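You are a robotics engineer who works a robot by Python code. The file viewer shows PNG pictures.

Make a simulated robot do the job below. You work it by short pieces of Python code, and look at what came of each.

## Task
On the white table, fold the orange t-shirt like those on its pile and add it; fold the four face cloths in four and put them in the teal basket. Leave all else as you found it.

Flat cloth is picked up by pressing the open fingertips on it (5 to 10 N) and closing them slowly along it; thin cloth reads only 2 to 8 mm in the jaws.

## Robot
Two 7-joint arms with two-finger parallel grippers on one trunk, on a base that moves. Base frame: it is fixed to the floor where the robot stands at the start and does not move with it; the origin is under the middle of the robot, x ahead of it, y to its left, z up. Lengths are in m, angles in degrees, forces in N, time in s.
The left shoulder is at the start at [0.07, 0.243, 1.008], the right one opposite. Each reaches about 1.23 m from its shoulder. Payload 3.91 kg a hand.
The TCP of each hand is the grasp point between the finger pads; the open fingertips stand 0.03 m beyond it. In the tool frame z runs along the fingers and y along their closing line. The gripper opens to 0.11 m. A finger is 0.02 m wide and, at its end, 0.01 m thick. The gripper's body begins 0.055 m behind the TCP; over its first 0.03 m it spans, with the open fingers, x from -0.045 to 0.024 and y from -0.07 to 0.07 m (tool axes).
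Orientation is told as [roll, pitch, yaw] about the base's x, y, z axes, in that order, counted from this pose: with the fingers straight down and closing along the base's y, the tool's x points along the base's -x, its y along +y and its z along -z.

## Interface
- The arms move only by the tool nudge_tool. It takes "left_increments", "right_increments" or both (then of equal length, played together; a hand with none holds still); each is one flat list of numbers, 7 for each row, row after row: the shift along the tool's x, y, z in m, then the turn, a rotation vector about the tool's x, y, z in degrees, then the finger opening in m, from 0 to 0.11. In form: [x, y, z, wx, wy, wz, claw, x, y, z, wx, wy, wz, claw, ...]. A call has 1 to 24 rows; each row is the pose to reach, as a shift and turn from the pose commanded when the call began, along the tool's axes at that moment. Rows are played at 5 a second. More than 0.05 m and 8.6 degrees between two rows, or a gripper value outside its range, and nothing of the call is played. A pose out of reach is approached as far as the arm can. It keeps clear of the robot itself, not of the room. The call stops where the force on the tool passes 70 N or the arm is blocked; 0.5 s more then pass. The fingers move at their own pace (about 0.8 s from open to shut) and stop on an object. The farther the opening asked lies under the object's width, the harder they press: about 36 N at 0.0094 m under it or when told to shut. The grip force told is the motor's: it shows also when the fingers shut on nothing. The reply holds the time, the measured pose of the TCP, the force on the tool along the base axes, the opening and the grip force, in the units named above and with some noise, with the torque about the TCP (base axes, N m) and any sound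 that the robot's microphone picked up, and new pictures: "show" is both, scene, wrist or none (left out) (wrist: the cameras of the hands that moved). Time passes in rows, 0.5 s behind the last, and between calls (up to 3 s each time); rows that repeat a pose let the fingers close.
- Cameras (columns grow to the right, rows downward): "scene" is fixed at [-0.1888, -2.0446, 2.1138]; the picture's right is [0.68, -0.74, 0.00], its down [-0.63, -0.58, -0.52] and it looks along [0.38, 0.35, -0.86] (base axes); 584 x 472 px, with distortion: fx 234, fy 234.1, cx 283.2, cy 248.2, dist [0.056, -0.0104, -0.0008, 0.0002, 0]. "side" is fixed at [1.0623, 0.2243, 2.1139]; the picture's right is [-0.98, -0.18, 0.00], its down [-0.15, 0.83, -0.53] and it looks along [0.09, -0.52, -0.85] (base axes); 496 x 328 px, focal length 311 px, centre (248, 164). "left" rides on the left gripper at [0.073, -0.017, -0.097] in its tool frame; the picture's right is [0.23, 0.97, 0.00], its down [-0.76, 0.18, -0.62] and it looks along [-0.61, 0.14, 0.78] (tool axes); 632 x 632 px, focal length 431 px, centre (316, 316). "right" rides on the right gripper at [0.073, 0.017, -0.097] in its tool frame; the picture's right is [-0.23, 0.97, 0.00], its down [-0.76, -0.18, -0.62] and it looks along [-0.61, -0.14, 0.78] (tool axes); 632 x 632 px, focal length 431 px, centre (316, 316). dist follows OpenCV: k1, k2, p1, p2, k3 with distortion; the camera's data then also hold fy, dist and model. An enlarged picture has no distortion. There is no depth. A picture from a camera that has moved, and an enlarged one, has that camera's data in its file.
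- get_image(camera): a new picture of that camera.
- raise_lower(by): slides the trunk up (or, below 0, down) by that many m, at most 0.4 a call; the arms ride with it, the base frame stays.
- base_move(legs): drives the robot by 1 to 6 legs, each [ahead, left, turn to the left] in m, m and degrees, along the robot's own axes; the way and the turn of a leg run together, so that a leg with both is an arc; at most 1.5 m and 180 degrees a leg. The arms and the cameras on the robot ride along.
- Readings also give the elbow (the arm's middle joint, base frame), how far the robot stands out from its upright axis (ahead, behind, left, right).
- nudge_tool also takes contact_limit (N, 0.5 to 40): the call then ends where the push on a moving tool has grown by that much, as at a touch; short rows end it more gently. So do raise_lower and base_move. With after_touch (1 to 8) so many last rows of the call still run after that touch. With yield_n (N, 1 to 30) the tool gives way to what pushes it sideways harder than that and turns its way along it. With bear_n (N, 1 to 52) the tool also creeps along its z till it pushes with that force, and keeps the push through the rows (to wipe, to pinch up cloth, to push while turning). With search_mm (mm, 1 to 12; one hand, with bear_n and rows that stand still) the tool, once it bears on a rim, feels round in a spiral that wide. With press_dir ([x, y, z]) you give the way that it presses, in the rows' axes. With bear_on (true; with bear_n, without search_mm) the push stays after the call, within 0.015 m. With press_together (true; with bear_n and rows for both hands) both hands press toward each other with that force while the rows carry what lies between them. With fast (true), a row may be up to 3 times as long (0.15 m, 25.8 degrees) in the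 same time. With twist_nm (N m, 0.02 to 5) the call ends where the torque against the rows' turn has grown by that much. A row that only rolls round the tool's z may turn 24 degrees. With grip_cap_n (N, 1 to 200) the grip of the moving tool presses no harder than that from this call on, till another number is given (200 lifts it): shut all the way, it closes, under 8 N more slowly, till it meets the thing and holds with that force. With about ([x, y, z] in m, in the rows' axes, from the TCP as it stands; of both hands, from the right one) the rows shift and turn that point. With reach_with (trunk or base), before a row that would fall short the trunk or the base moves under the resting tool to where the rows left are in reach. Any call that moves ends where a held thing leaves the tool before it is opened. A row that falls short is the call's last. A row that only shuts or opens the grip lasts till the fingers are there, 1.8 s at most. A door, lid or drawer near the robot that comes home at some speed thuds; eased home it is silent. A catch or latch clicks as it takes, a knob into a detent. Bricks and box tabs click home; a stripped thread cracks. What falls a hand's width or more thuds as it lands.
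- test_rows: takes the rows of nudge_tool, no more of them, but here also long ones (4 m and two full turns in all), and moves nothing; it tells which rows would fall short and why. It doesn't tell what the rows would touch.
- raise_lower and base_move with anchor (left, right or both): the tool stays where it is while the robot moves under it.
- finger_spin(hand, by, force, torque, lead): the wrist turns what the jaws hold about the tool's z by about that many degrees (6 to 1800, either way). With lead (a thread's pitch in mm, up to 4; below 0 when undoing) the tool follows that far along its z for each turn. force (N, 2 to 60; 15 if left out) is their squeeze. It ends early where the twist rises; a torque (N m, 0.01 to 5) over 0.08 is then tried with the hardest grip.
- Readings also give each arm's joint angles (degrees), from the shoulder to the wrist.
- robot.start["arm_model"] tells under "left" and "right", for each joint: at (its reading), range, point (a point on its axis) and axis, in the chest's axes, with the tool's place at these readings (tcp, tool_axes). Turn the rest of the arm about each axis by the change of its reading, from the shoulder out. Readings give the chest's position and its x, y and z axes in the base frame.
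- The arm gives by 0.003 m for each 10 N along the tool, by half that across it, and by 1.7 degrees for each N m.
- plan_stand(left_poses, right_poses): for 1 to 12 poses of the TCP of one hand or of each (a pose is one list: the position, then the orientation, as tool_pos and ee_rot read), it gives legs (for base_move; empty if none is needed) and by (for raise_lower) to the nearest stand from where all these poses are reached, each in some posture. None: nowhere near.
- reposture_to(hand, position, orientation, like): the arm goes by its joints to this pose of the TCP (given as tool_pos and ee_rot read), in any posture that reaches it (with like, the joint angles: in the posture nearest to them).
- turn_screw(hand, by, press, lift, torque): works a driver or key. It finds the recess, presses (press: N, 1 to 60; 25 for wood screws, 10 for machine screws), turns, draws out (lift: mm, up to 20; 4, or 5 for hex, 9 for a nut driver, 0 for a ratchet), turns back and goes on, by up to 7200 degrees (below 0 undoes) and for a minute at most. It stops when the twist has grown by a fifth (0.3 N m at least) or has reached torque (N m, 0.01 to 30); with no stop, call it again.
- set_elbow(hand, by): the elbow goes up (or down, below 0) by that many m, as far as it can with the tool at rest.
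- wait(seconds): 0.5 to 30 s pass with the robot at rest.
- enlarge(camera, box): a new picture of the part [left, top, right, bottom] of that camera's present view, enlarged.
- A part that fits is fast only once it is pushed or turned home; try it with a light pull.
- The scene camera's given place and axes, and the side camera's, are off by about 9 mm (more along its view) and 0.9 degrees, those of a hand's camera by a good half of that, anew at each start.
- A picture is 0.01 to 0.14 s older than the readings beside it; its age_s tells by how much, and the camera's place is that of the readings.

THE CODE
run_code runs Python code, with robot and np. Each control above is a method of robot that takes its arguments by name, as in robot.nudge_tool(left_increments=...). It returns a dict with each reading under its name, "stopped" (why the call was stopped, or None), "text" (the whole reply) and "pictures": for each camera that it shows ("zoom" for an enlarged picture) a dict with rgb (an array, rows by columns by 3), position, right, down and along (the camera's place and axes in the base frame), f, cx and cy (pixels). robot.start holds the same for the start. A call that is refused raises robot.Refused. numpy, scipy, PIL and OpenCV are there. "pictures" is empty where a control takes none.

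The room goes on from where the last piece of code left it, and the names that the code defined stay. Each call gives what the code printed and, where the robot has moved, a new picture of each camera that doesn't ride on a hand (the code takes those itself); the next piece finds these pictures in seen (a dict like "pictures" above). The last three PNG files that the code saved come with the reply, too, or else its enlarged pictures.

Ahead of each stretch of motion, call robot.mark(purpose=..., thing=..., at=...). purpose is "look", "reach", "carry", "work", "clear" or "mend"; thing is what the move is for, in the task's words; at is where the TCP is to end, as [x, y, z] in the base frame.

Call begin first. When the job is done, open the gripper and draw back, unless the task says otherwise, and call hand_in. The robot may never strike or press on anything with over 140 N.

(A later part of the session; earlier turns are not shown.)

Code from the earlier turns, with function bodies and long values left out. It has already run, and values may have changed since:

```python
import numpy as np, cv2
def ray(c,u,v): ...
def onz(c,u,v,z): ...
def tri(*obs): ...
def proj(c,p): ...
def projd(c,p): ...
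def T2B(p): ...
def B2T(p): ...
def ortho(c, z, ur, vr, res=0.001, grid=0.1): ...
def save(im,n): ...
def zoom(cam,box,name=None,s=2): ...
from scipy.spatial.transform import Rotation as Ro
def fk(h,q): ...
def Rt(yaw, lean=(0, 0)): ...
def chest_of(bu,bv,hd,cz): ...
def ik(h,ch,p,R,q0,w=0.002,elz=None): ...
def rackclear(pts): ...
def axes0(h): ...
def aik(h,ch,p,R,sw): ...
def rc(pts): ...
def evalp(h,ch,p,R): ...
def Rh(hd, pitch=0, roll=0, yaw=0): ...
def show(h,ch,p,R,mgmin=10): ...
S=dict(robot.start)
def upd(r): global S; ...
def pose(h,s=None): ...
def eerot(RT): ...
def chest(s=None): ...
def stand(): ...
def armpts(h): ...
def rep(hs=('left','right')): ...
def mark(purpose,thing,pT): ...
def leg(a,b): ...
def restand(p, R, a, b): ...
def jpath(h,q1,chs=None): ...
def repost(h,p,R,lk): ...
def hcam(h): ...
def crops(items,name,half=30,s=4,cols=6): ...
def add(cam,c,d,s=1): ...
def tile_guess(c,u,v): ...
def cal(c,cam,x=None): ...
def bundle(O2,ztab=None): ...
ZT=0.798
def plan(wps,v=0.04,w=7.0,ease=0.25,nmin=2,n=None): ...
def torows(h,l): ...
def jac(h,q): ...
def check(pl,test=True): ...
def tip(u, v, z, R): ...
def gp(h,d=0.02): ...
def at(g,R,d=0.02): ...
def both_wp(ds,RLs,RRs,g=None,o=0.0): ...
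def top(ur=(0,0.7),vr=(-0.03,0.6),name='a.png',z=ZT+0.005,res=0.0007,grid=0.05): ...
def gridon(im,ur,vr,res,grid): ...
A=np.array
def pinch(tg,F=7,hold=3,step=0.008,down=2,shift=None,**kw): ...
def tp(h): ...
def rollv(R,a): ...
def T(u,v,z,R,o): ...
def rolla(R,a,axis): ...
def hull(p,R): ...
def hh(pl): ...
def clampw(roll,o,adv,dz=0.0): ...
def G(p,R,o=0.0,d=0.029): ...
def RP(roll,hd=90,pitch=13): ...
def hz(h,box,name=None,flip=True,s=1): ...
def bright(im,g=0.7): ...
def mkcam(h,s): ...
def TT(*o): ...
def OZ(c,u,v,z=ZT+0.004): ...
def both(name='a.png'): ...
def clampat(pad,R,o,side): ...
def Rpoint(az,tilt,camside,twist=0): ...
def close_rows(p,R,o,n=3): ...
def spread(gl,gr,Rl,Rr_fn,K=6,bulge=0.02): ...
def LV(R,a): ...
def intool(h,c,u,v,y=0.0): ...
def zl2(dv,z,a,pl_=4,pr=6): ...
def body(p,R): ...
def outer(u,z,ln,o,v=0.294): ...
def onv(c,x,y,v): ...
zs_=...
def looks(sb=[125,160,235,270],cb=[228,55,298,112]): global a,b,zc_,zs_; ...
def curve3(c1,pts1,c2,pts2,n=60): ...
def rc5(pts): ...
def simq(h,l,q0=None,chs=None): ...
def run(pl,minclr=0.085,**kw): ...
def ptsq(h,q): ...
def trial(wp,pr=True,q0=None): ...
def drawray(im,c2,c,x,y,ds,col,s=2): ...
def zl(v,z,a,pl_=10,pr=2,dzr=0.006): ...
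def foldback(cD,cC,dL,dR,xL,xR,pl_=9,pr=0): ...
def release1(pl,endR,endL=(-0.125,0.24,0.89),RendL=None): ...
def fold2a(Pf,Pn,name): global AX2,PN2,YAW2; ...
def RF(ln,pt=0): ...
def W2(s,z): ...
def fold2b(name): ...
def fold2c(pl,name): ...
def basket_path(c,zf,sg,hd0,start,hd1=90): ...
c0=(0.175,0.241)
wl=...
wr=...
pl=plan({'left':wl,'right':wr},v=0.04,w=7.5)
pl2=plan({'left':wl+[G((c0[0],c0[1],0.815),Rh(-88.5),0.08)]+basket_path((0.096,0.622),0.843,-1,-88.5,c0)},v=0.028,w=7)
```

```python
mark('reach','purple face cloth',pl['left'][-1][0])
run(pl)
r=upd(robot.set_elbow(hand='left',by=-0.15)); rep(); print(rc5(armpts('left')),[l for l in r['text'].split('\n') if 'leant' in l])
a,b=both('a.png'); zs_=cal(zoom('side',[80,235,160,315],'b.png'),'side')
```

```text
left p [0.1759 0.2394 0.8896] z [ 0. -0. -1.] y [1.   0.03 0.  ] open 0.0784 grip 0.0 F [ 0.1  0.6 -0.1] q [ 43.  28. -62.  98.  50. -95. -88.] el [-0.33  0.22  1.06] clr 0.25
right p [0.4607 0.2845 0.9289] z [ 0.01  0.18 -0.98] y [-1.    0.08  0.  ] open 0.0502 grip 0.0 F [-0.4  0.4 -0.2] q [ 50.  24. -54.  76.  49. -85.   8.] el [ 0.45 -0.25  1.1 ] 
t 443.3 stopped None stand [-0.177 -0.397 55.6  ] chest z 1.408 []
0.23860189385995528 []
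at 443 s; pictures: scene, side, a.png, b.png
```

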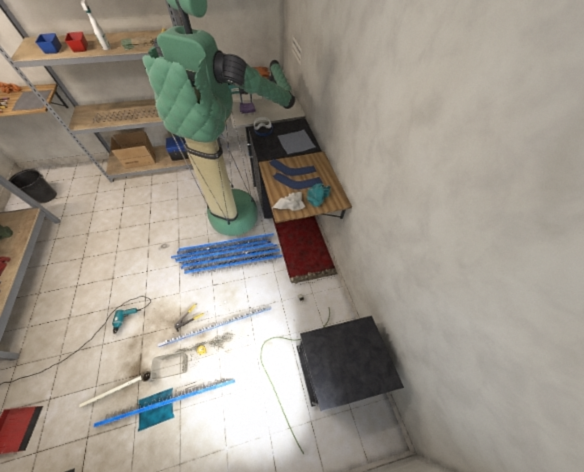

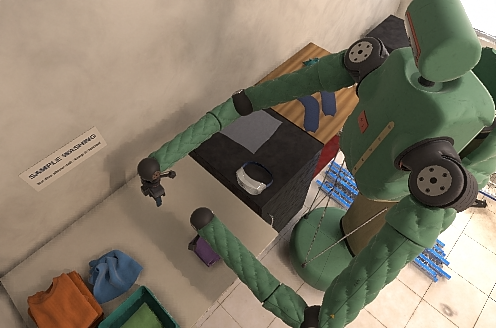

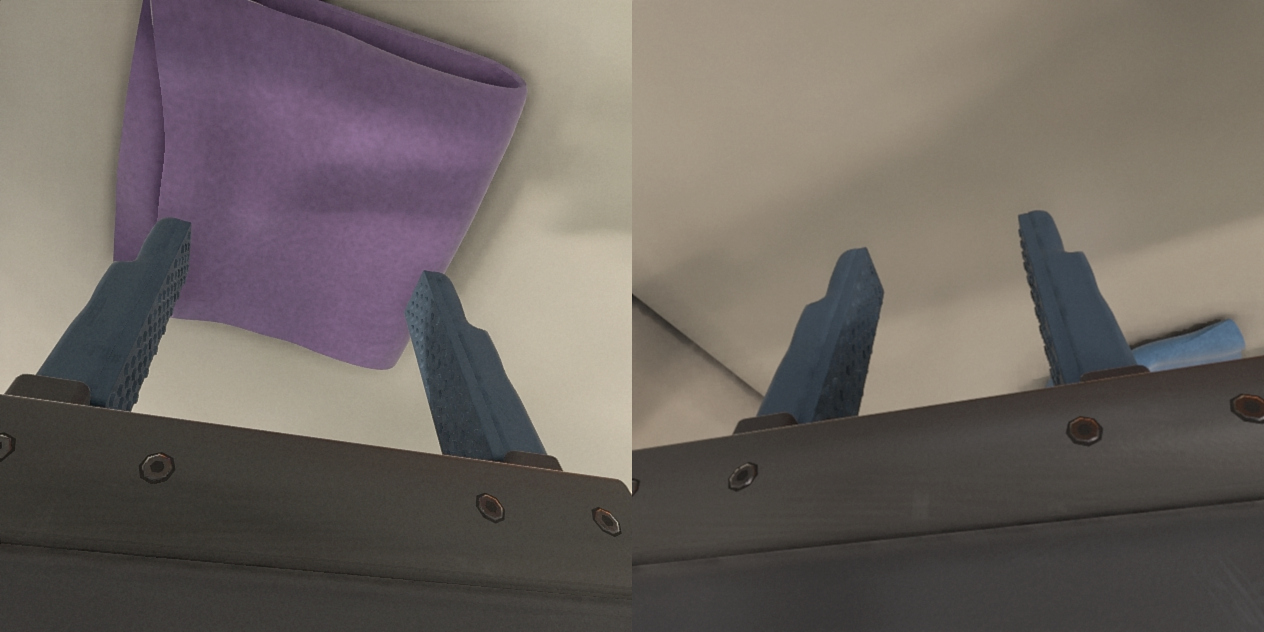

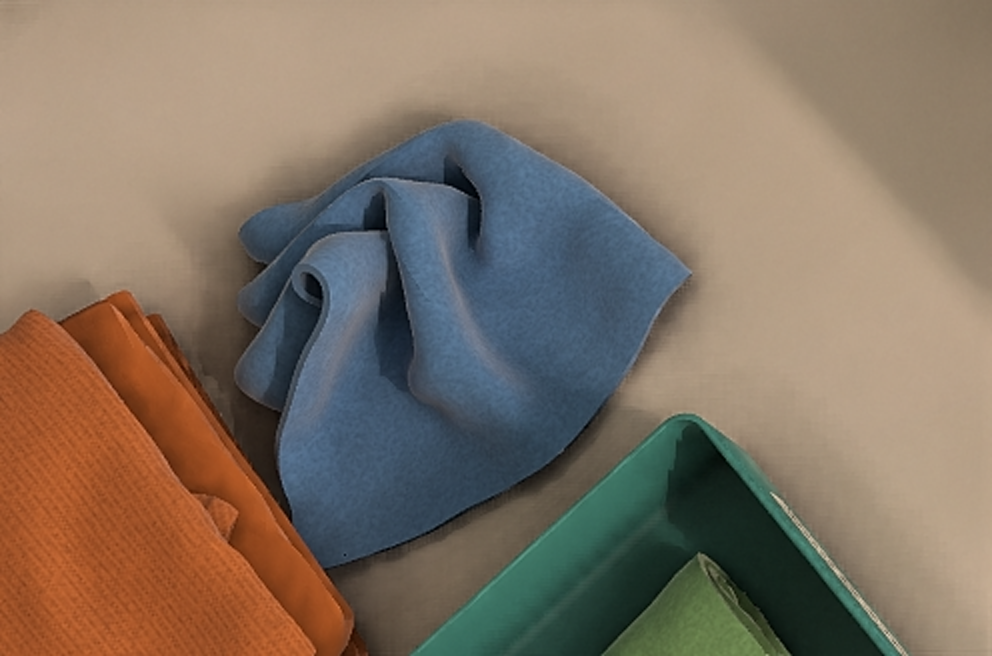

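```python
print(OZ(a,163,150,ZT+0.016),OZ(a,122,150,ZT+0.012),OZ(a,527,88,ZT+0.018),OZ(a,392,366,ZT+0.018))
R=Rh(-88.5); c0=(0.175,0.241); pp=tip(c0[0],c0[1],ZT+0.019,R)
mark('reach','purple face cloth',pp)
r=pinch({'left':(pp,R)},F=9,down=3); rep(['left'])
bp=basket_path((0.096,0.622),0.845,-1,-88.5,c0)
pl=plan({'left':bp},v=0.028,w=7); check(pl); print(simq('left',pl['left'])[2].min(),hh(pl).min())
if S['left_opening']>0.015:
    mark('carry','purple face cloth',pl['left'][-1][0]); run({'left':pl['left'][:9]}); rest=pl['left'][9:]
a,b=both('a.png'); zc_=cal(zoom('scene',[225,75,275,115],'c.png'),'scene')
```

```text
[0.1143 0.2517 0.814 ] [0.0975 0.246  0.81  ] [0.2398 0.3079 0.816 ] [0.2442 0.1634 0.816 ]
left p [0.1755 0.2412 0.8442] z [-0.01 -0.   -1.  ] y [ 1.    0.03 -0.01] open 0.0189 grip 35.8 F [-0.2 -0.1  9.1] q [ 41.  28. -63.  94.  48. -92. -89.] el [-0.33  0.21  1.05] clr 0.26
t 448.3 stopped None stand [-0.177 -0.397 55.6  ] chest z 1.4081 []
left 40 rows; qend [ 50.  15. -22.  45.  26. -90.  39.] margin [108.  38.  84.  43. 114.  11.  83.] err 0.000 el end [-0.2   0.22  1.09] el zmin 1.05 umax -0.20 clr 0.17
every row is in reach
0.17379086330779134 0.126
at 451 s; pictures: scene, side, a.png, c.png
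```

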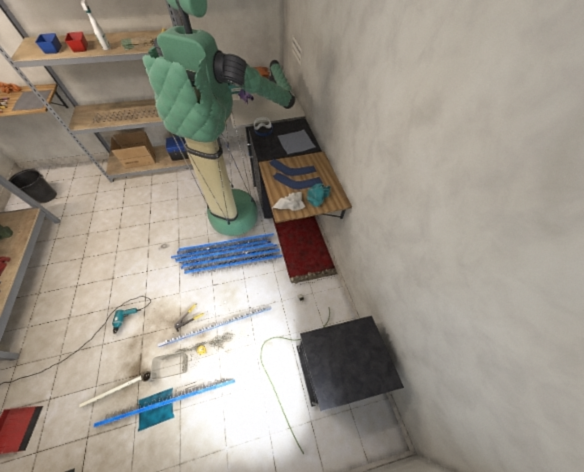

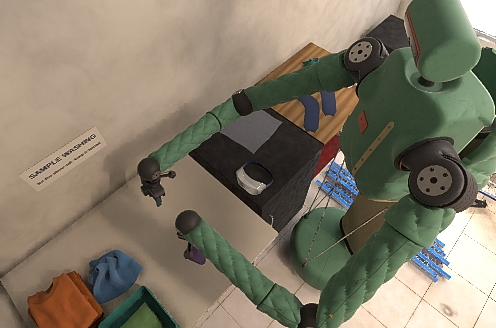

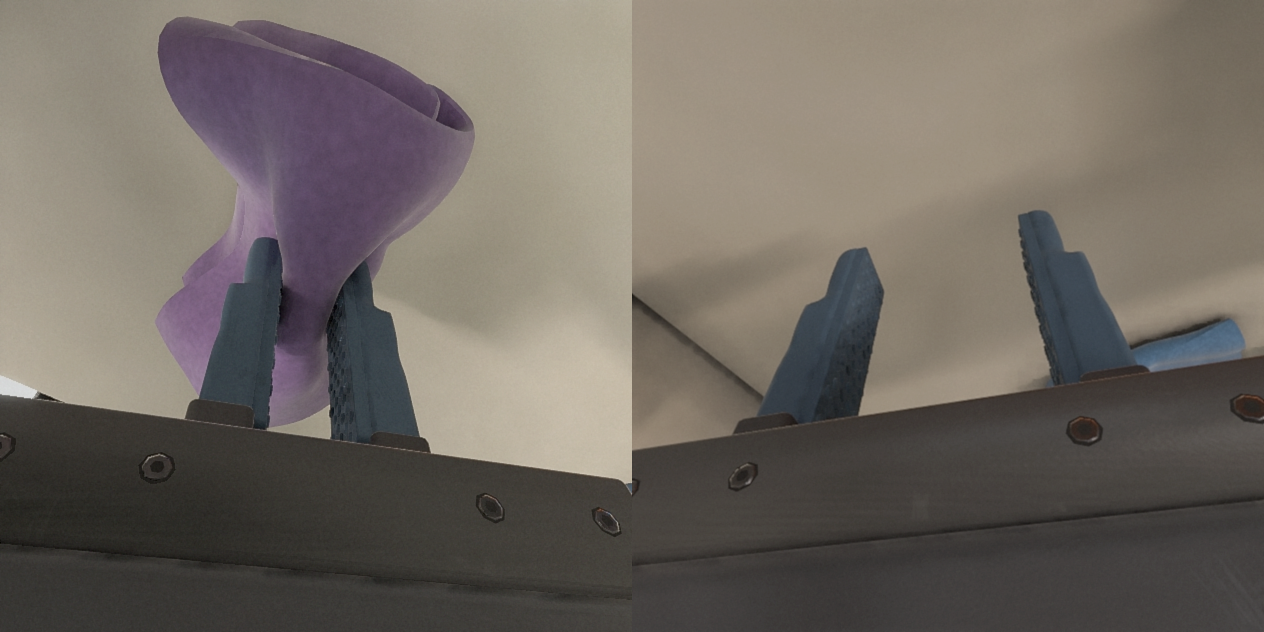

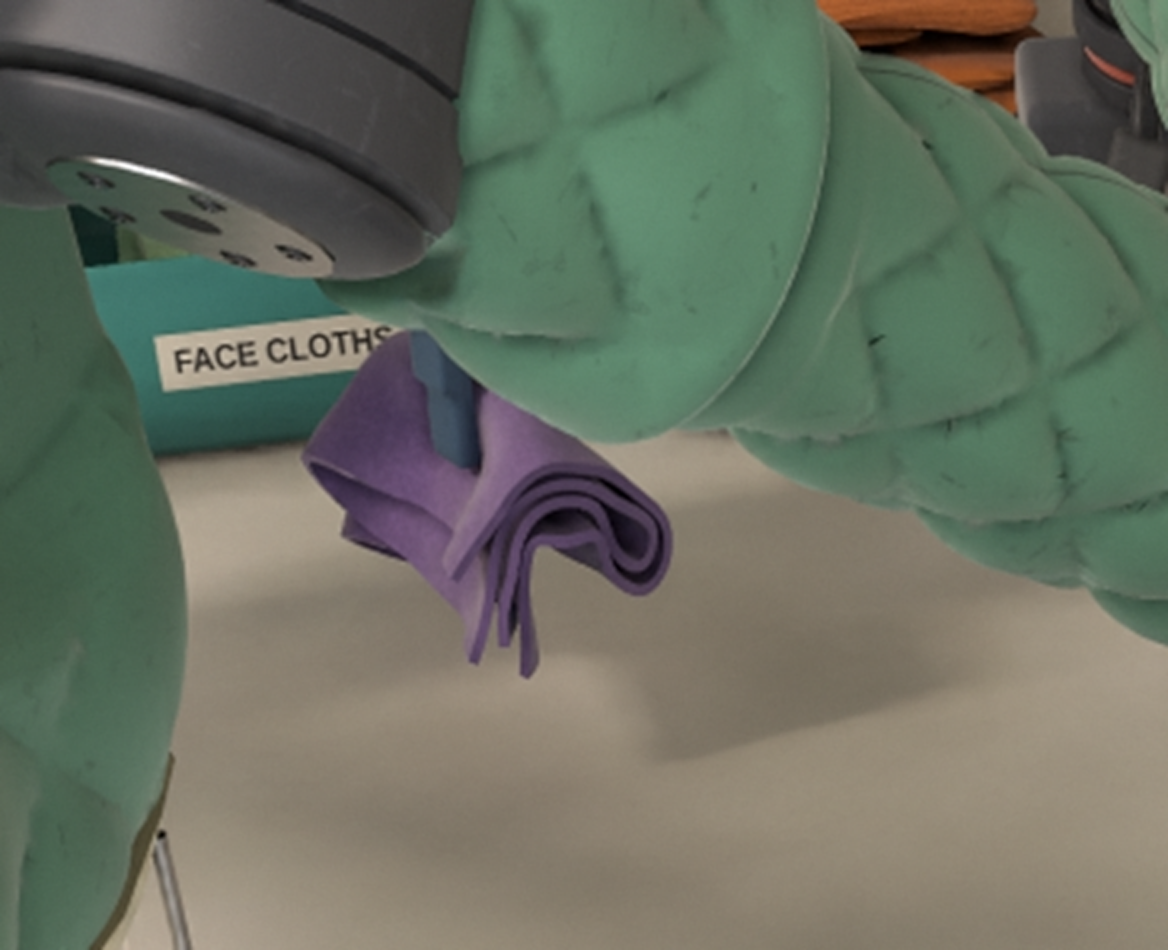

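```python
run({'left':rest}); rep(['left']); print(rc5(armpts('left')))
a,b=both('a.png'); zs_=cal(zoom('side',[95,255,205,328],'b.png'),'side')
```

```text
left p [0.0962 0.6229 0.8768] z [ 0.   -0.01 -1.  ] y [-1. -0.  0.] open 0.0109 grip 30.7 F [0.5 1.2 7.3] q [ 49.  16. -21.  48.  26. -92.  39.] el [-0.21  0.22  1.09] clr 0.18
t 458.3 stopped None stand [-0.177 -0.397 55.6  ] chest z 1.4081 []
0.17153487659378308
at 459 s; pictures: scene, side, a.png, b.png
```

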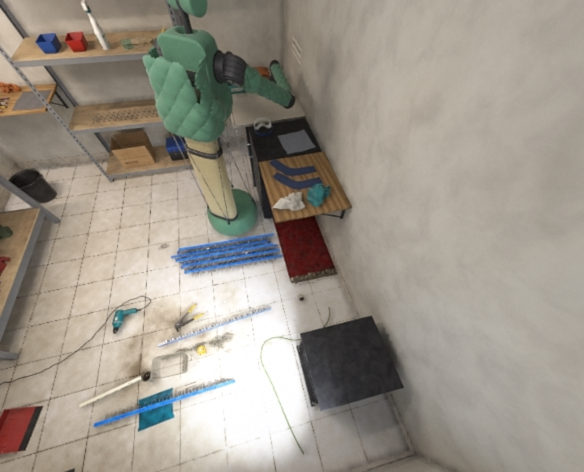

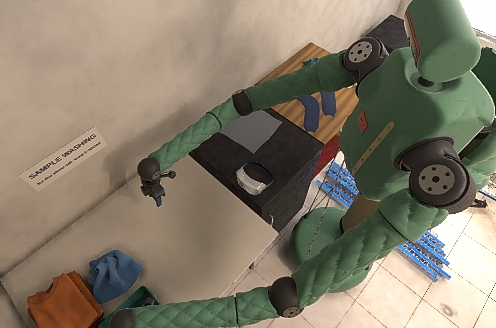

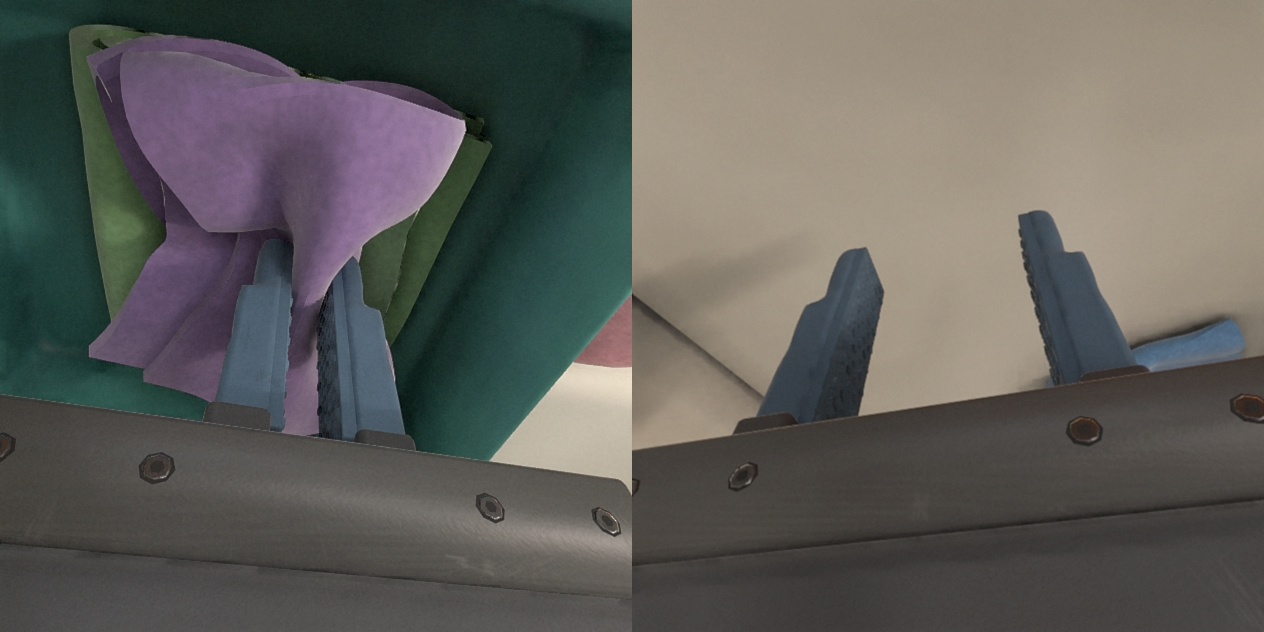

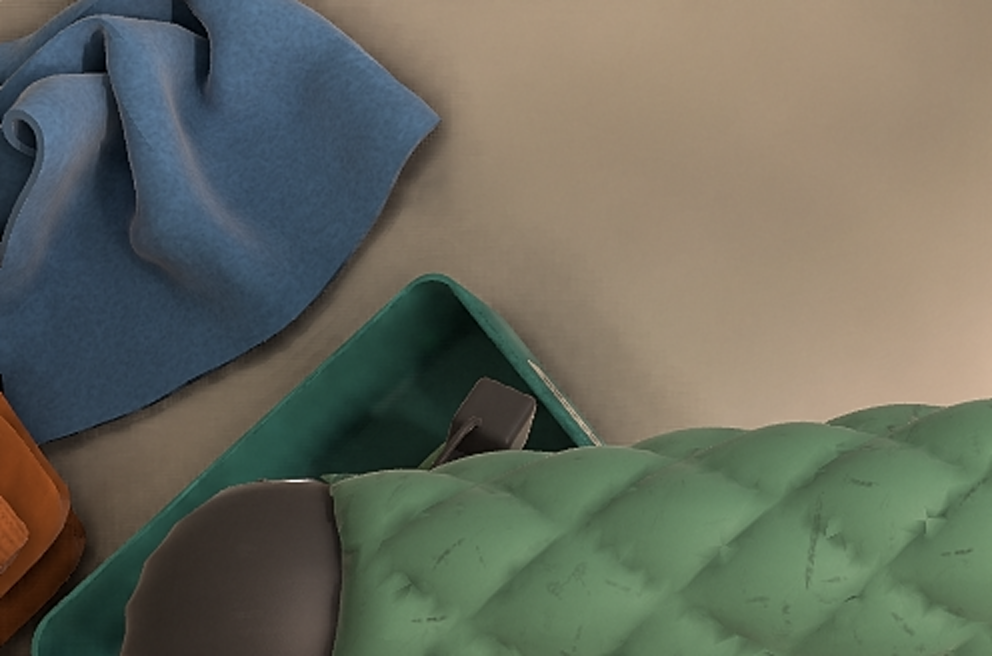

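```python
zl_=hz('left',[200,60,520,440],'a.png',s=1.5)
zc_=cal(zoom('scene',[222,68,258,98],'b.png'),'scene')
```

```text
at 459 s; pictures: a.png, b.png
```

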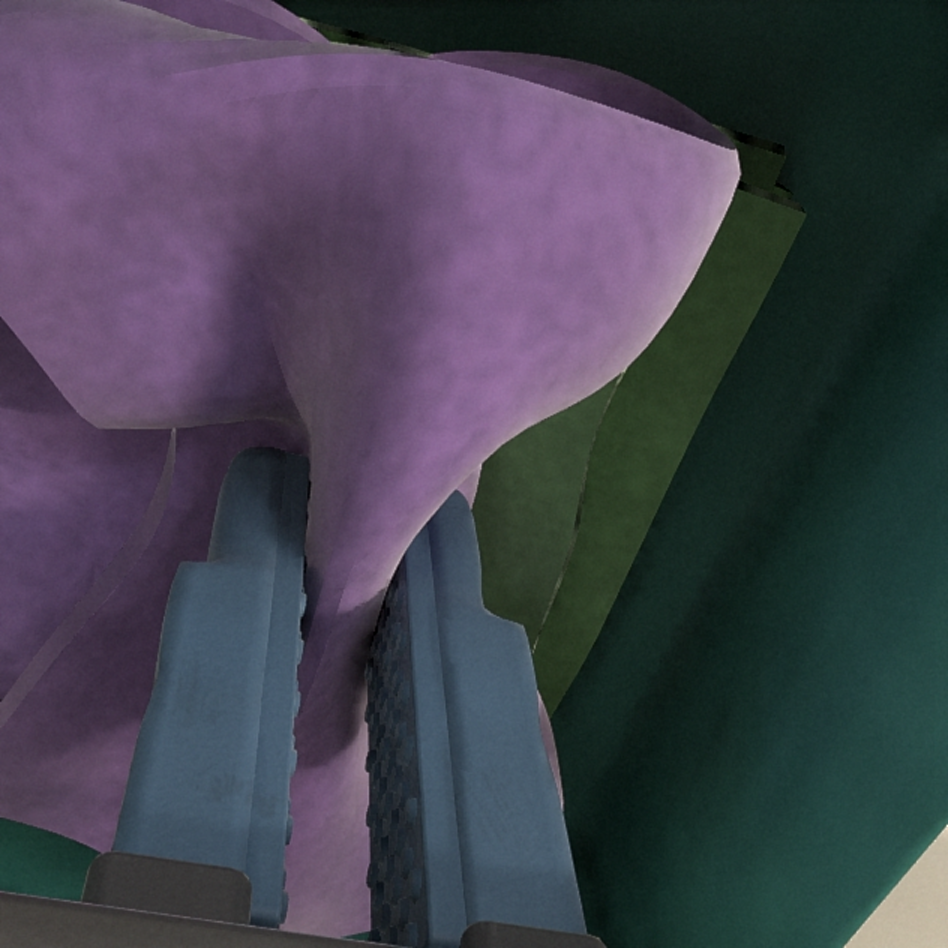

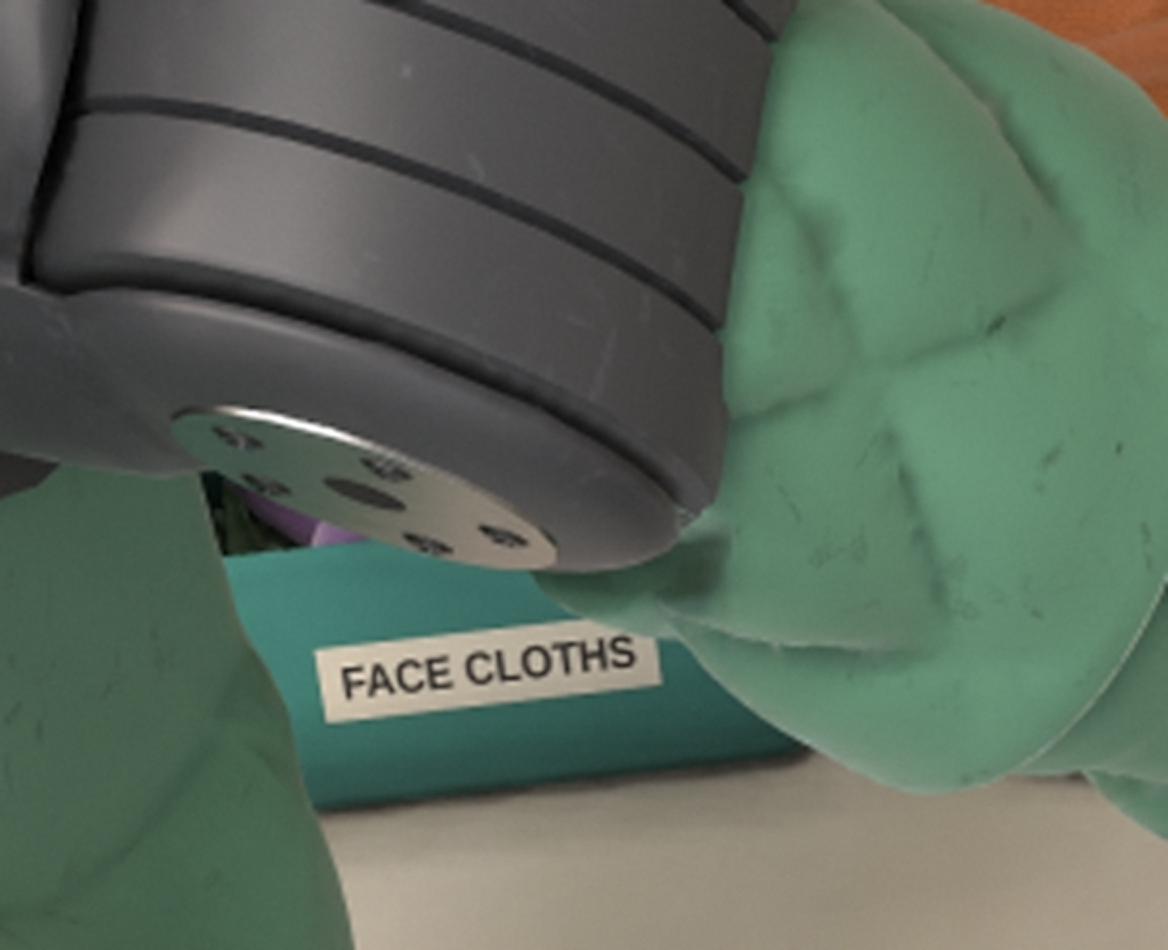

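```python
p,R=rest[-1][:2]
oo=np.linspace(0.02,0.08,7)
rows=[(p+A([0.024*(i+1)/7,0,0.002-0.005*(i+1)/7]),R,o) for i,o in enumerate(oo)]
pe=rows[-1][0]; rows+=[(pe+A([0,0,0.01]),R,0.082),(pe+A([0,0,0.03]),R,0.082),(pe+A([0,-0.004,0.055]),R,0.082)]
mark('clear','purple face cloth',rows[-1][0])
run({'left':rows}); rep(['left'])
a,b=both('a.png')
```

```text
left p [0.1186 0.6173 0.9234] z [-0.    0.01 -1.  ] y [-1.  0.  0.] open 0.0825 grip 0.1 F [ 0.2  0.6 -0.4] q [ 50.  15. -21.  52.  25. -96.  41.] el [-0.2   0.22  1.09] clr 0.19
t 462.0 stopped None stand [-0.177 -0.397 55.6  ] chest z 1.408 []
at 462 s; pictures: scene, side, a.png
```

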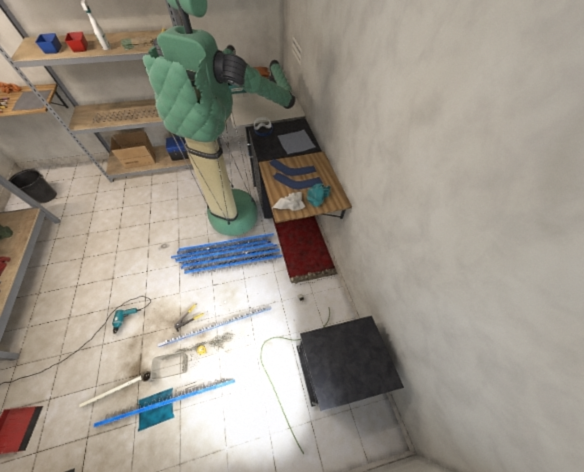

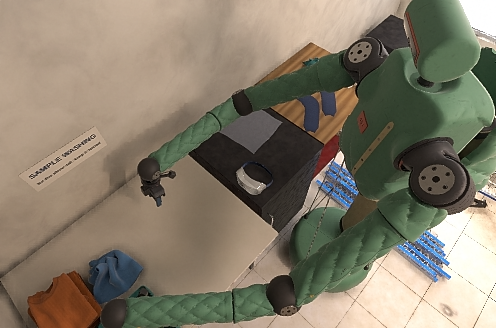

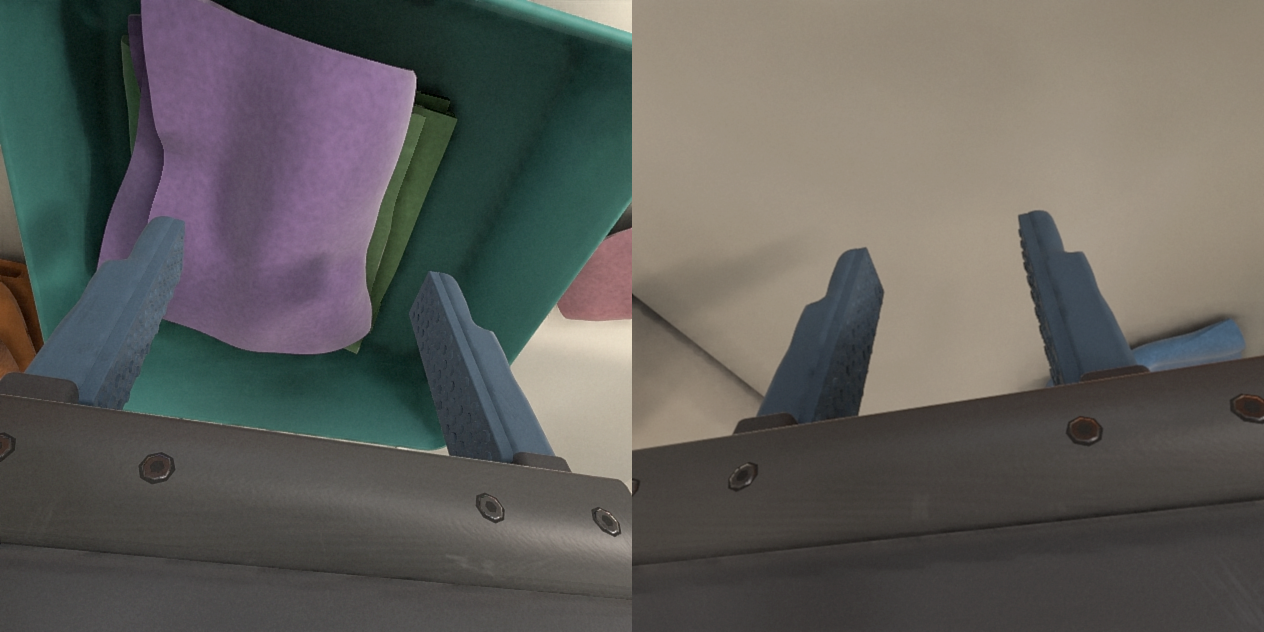

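```python
a0=a
for z in (0.835,0.85):
    print(z,[OZ(a,x,y,z)[:2] for x,y in [(415,72),(370,335),(365,260),(143,20),(163,150),(148,222),(130,18),(100,262),(170,323),(260,352)]])
print('green',[OZ(a,x,y,z)[:2] for x,y,z in [(456,119,0.814),(425,116,0.818),(122,38,0.818),(358,352,0.828)]])
zl_=hz('left',[90,0,480,390],'a.png',s=1.5)
zc_=cal(zoom('scene',[222,68,258,98],'b.png'),'scene')
zs_=cal(zoom('side',[110,275,190,328],'c.png'),'side')
```

```text
0.835 [array([0.0898, 0.5588]), array([0.0655, 0.6901]), array([0.0833, 0.6428]), array([0.1901, 0.5657]), array([0.1825, 0.6105]), array([0.1889, 0.6459]), array([0.1946, 0.5662]), array([0.2123, 0.6738]), array([0.1773, 0.7065]), array([0.125 , 0.7175])]
0.85 [array([0.0935, 0.5571]), array([0.0711, 0.6778]), array([0.0875, 0.6343]), array([0.1857, 0.5635]), array([0.1787, 0.6046]), array([0.1845, 0.6372]), array([0.1898, 0.5639]), array([0.2061, 0.6629]), array([0.1739, 0.6929]), array([0.1258, 0.703 ])]
green [array([0.0596, 0.5745]), array([0.075 , 0.5757]), array([0.2033, 0.5762]), array([0.0658, 0.7108])]
at 462 s; pictures: a.png, b.png, c.png
```

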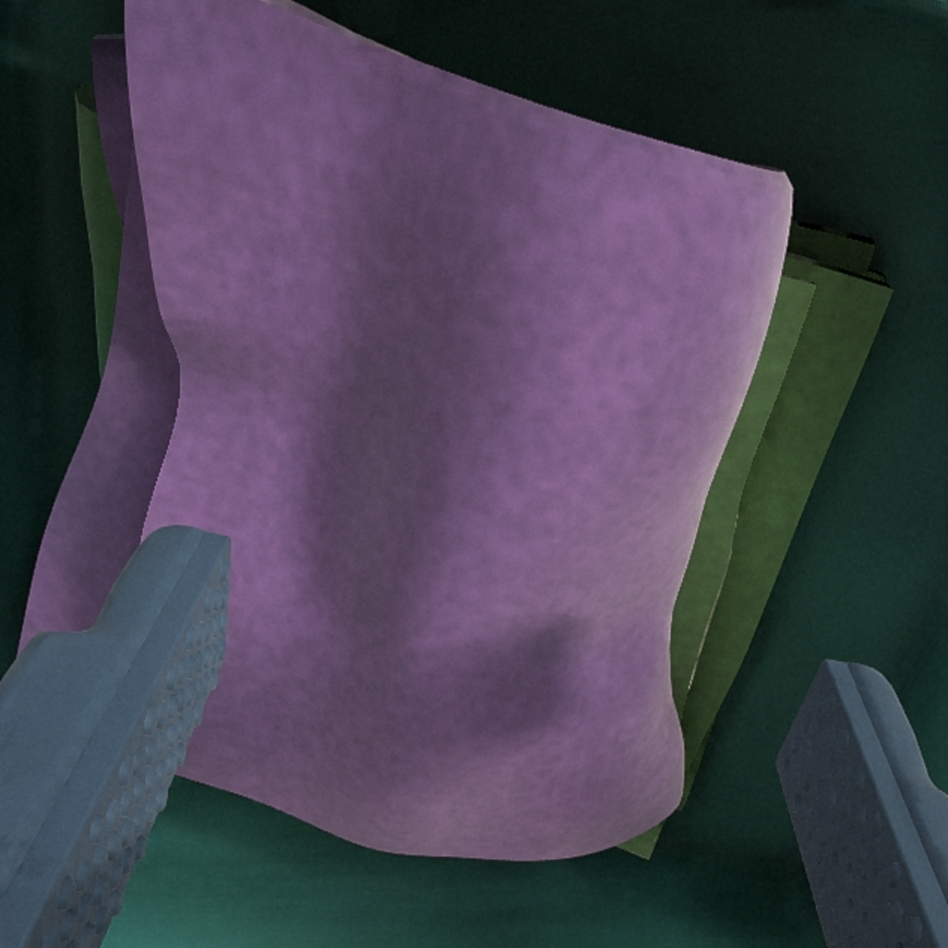

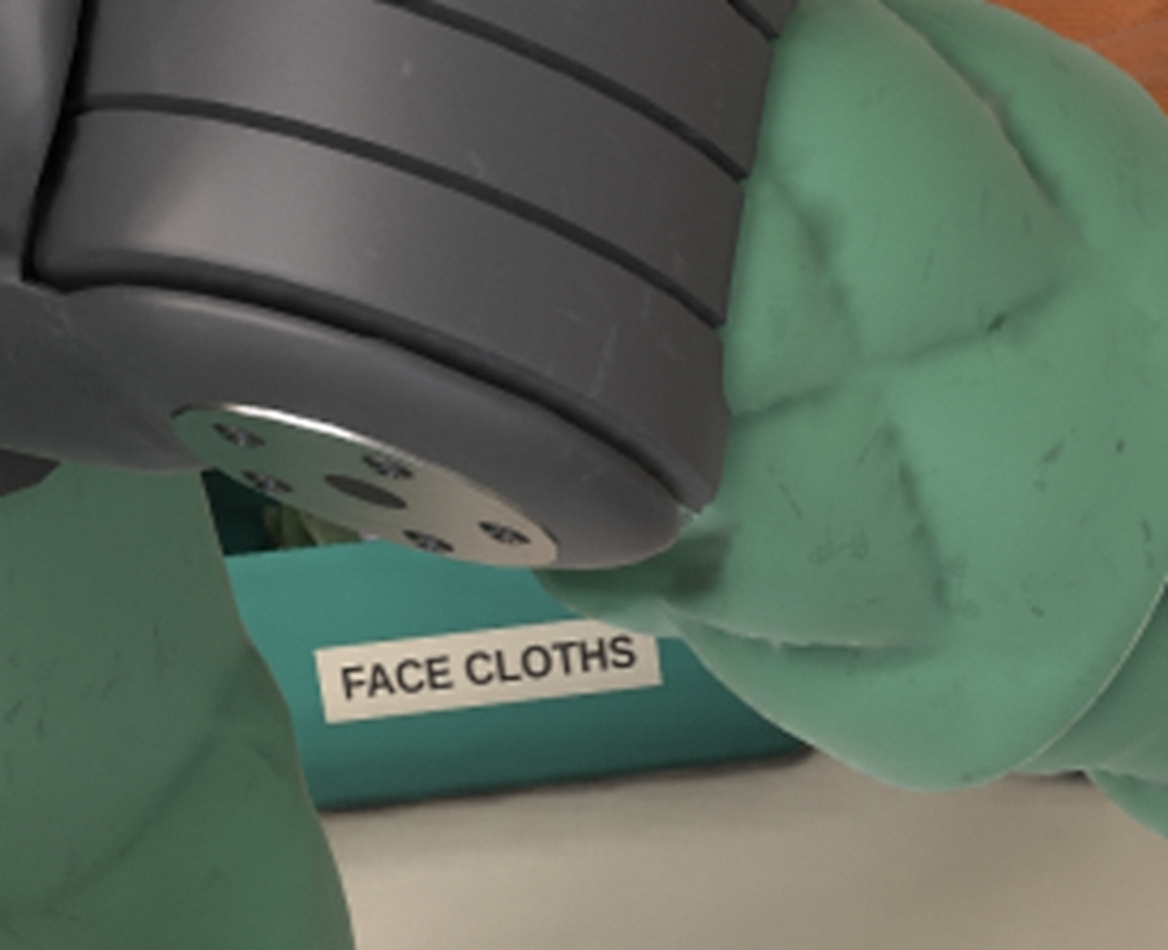

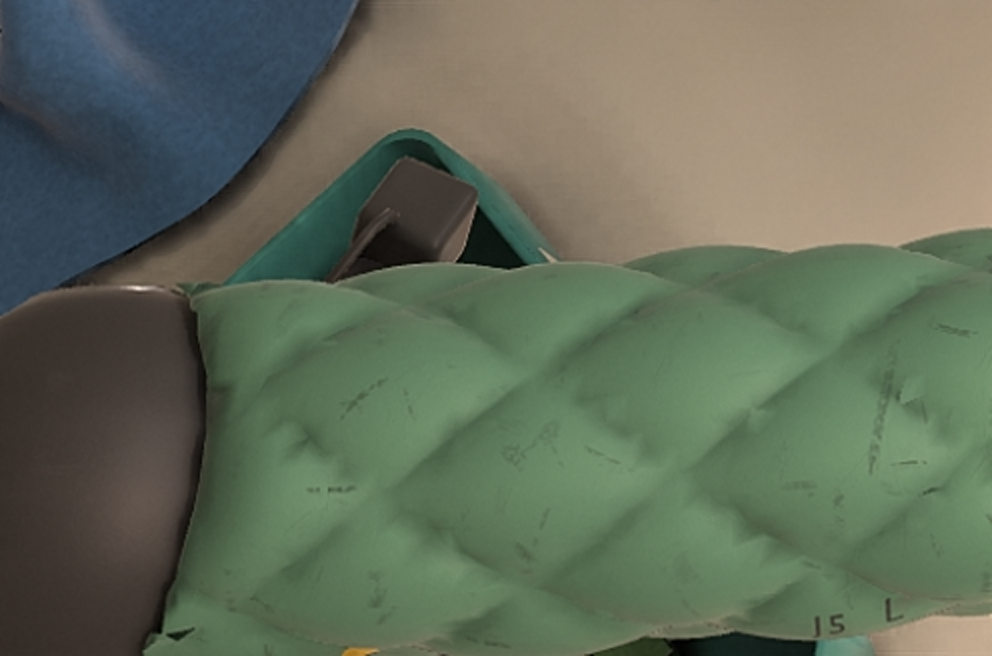

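```python
R=Rh(90); pl=plan({'left':[G((0.088,0.635,0.905),R,0.07)]},v=0.015)
mark('mend','purple face cloth',pl['left'][-1][0]); run(pl); rep(['left'])
a1,_=both('a.png')
def stereo(c0,c1,ur,vr,zs,res=0.001,win=11):
    best=None
    for z in zs:
        i0=cv2.cvtColor(ortho(c0,z,ur,vr,res,0),cv2.COLOR_RGB2GRAY).astype(np.float32); i1=cv2.cvtColor(ortho(c1,z,ur,vr,res,0),cv2.COLOR_RGB2GRAY).astype(np.float32)
        f=lambda x:cv2.GaussianBlur(x,(0,0),0.8)-cv2.GaussianBlur(x,(0,0),4)
        i0,i1=f(i0),f(i1); B=lambda x:cv2.GaussianBlur(x,(0,0),win/2.5)
        s=B(i0*i1)/np.sqrt(B(i0*i0)*B(i1*i1)+1e-6)
        if best is None: best=s; Z=np.full(s.shape,z)
        else: m=s>best; best[m]=s[m]; Z[m]=z
    return Z,best
ur,vr=(0.04,0.22),(0.54,0.73)
Z,sc_=stereo(a0,a1,ur,vr,np.arange(0.80,0.885,0.001),0.0005,20)
im=cv2.applyColorMap(np.clip((Z-0.80)/0.085*255,0,255).astype(np.uint8),cv2.COLORMAP_JET)[...,::-1].copy(); im[sc_<0.35]//=5
save(cv2.resize(np.hstack([gridon(im,ur,vr,0.0005,0.02),gridon(ortho(a1,0.85,ur,vr,0.0005,0),ur,vr,0.0005,0.02)]),None,fx=1.6,fy=1.6),'b.png')
for v_ in (0.58,0.61,0.64,0.67):
    j=int((vr[1]-v_)/0.0005); print(v_,[(round(u_,3),round(float(Z[int((ur[1]-u_)/0.0005),j]),3)) for u_ in np.arange(0.07,0.2,0.012)])
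```

```text
left p [0.088 0.635 0.934] z [ 0. -0. -1.] y [-1.  0. -0.] open 0.0694 grip 0.1 F [ 0.2  0.6 -0.4] q [ 50.  17. -20.  52.  26. -97.  39.] el [-0.22  0.23  1.1 ] clr 0.17
t 463.7 stopped None stand [-0.177 -0.397 55.6  ] chest z 1.408 []
0.58 [(np.float64(0.07), 0.825), (np.float64(0.082), 0.882), (np.float64(0.094), 0.848), (np.float64(0.106), 0.868), (np.float64(0.118), 0.872), (np.float64(0.13), 0.871), (np.float64(0.142), 0.863), (np.float64(0.154), 0.884), (np.float64(0.166), 0.853), (np.float64(0.178), 0.86), (np.float64(0.19), 0.857)]
0.61 [(np.float64(0.07), 0.824), (np.float64(0.082), 0.876), (np.float64(0.094), 0.845), (np.float64(0.106), 0.865), (np.float64(0.118), 0.872), (np.float64(0.13), 0.872), (np.float64(0.142), 0.863), (np.float64(0.154), 0.852), (np.float64(0.166), 0.852), (np.float64(0.178), 0.851), (np.float64(0.19), 0.843)]
0.64 [(np.float64(0.07), 0.826), (np.float64(0.082), 0.841), (np.float64(0.094), 0.842), (np.float64(0.106), 0.862), (np.float64(0.118), 0.87), (np.float64(0.13), 0.871), (np.float64(0.142), 0.866), (np.float64(0.154), 0.859), (np.float64(0.166), 0.856), (np.float64(0.178), 0.854), (np.float64(0.19), 0.852)]
0.67 [(np.float64(0.07), 0.84), (np.float64(0.082), 0.837), (np.float64(0.094), 0.862), (np.float64(0.106), 0.865), (np.float64(0.118), 0.868), (np.float64(0.13), 0.869), (np.float64(0.142), 0.857), (np.float64(0.154), 0.857), (np.float64(0.166), 0.862), (np.float64(0.178), 0.866), (np.float64(0.19), 0.88)]
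at 464 s; pictures: scene, side, a.png, b.png
```

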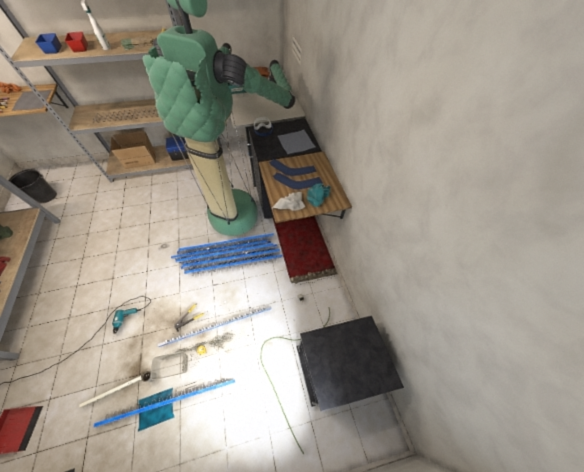

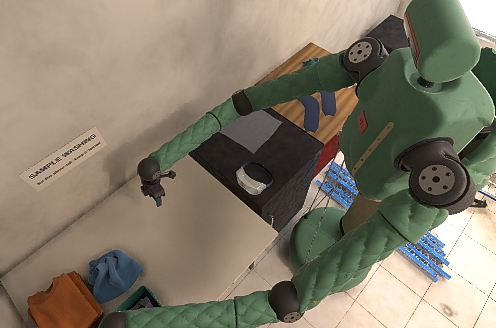

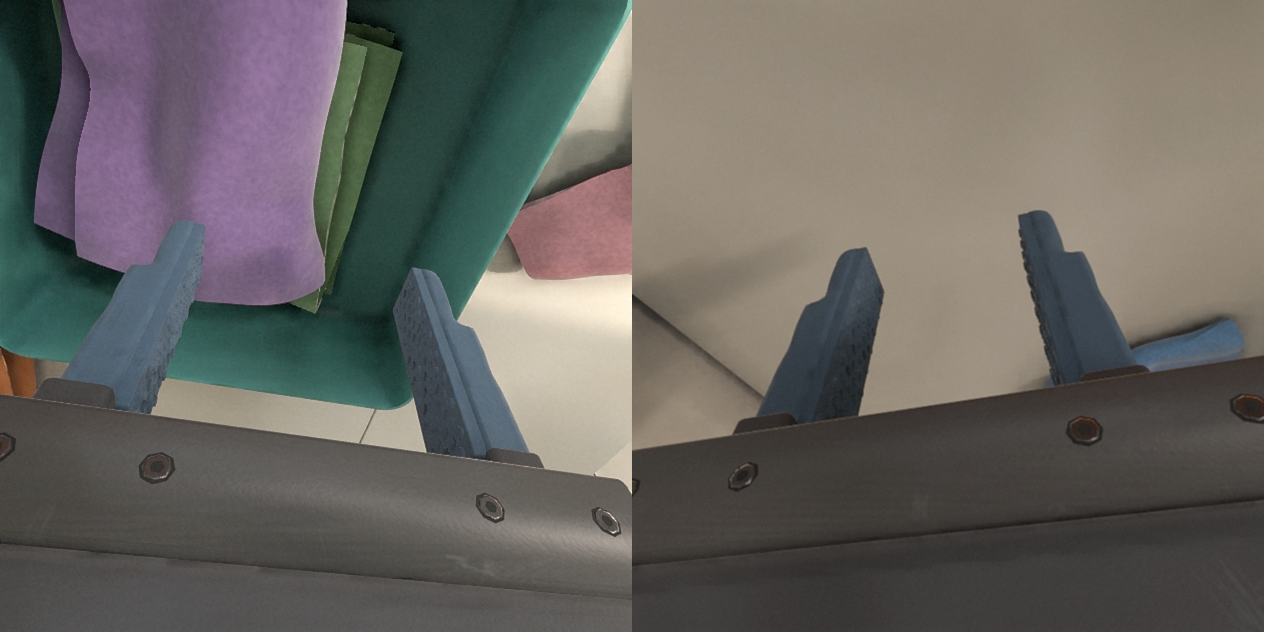

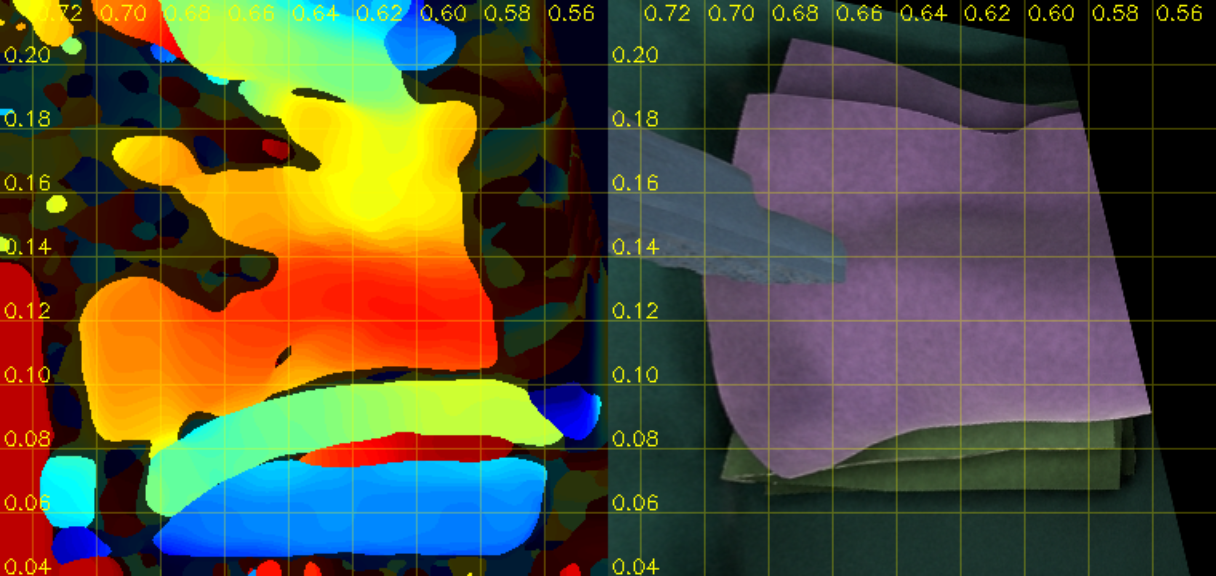

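```python
R=Rh(90)
pl=plan({'left':[G((0.116,0.628,0.885),R,0.068),G((0.119,0.627,0.849),R,0.066)]},v=0.015)
p=pl['left'][-1][0]
pl['left']+=[(p,R,o) for o in (0.054,0.042,0.03,0.018,0.008,0.0,0.0)]
mark('mend','purple face cloth',p); run(pl); rep(['left'])
a,b=both('a.png')
```

```text
left p [0.1193 0.6267 0.8789] z [-0.01 -0.   -1.  ] y [-1.   -0.    0.01] open 0.0155 grip 32.5 F [0.4 0.6 0.4] q [ 51.  14. -21.  44.  24. -91.  39.] el [-0.19  0.22  1.1 ] clr 0.20
t 468.8 stopped None stand [-0.177 -0.397 55.6  ] chest z 1.408 []
at 469 s; pictures: scene, side, a.png
```

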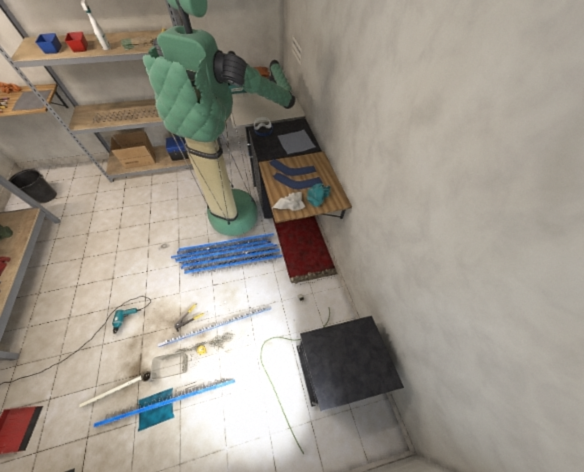

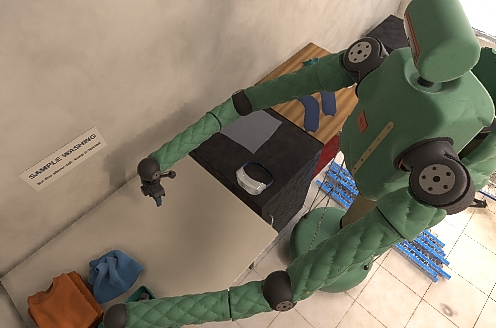

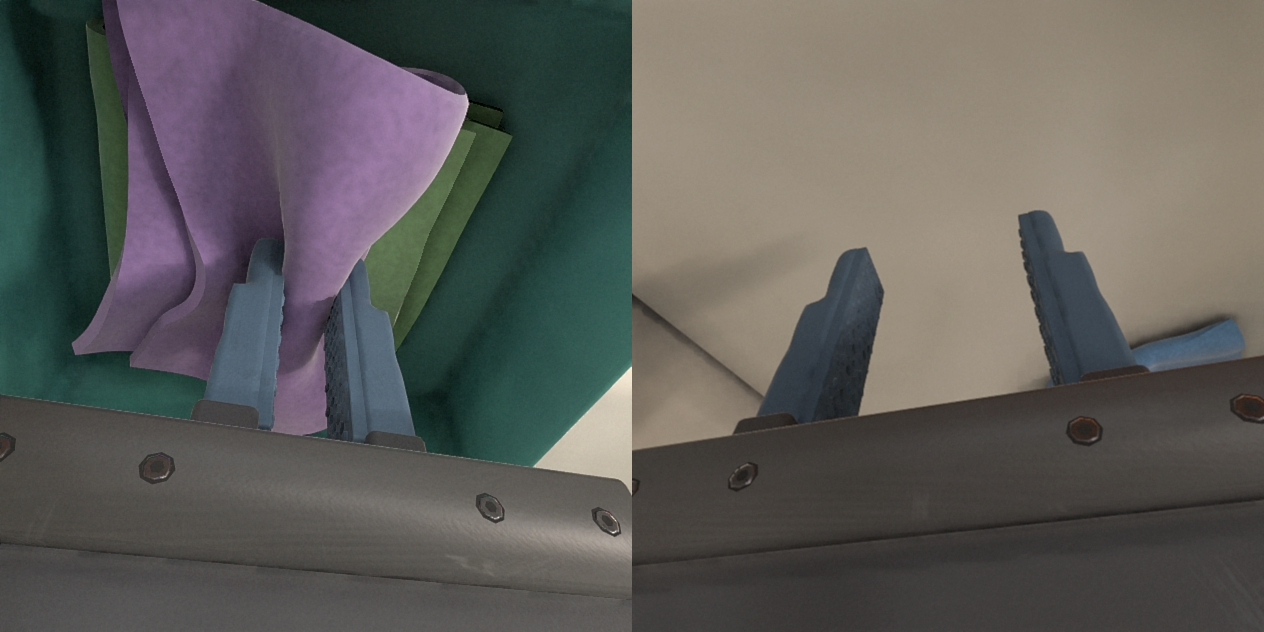

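```python
pl=plan({'left':[G((0.116,0.627,0.866),rollv(R,3)),G((0.095,0.628,0.874),rollv(R,10)),G((0.074,0.629,0.868),rollv(R,16))]},v=0.012,w=5); check(pl,False)
mark('mend','purple face cloth',pl['left'][-1][0]); run(pl); rep(['left'])
a,b=both('a.png')
```

```text
left 6 rows; qend [ 54.  14. -28.  39.  18. -99.  39.] margin [116.  36. 119.  37. 140.  16. 132.] err 0.000 el end [-0.17  0.24  1.13] el zmin 1.11 umax -0.17 clr 0.19
left p [0.0816 0.6296 0.8952] z [-0.27  0.   -0.96] y [-0.96  0.    0.27] open 0.0152 grip 30.8 F [ 0.2  0.4 -0.5] q [  53.   15.  -28.   43.   19. -100.   40.] el [-0.19  0.24  1.12] clr 0.20
t 470.6 stopped None stand [-0.177 -0.397 55.6  ] chest z 1.4085 []
at 471 s; pictures: scene, side, a.png
```

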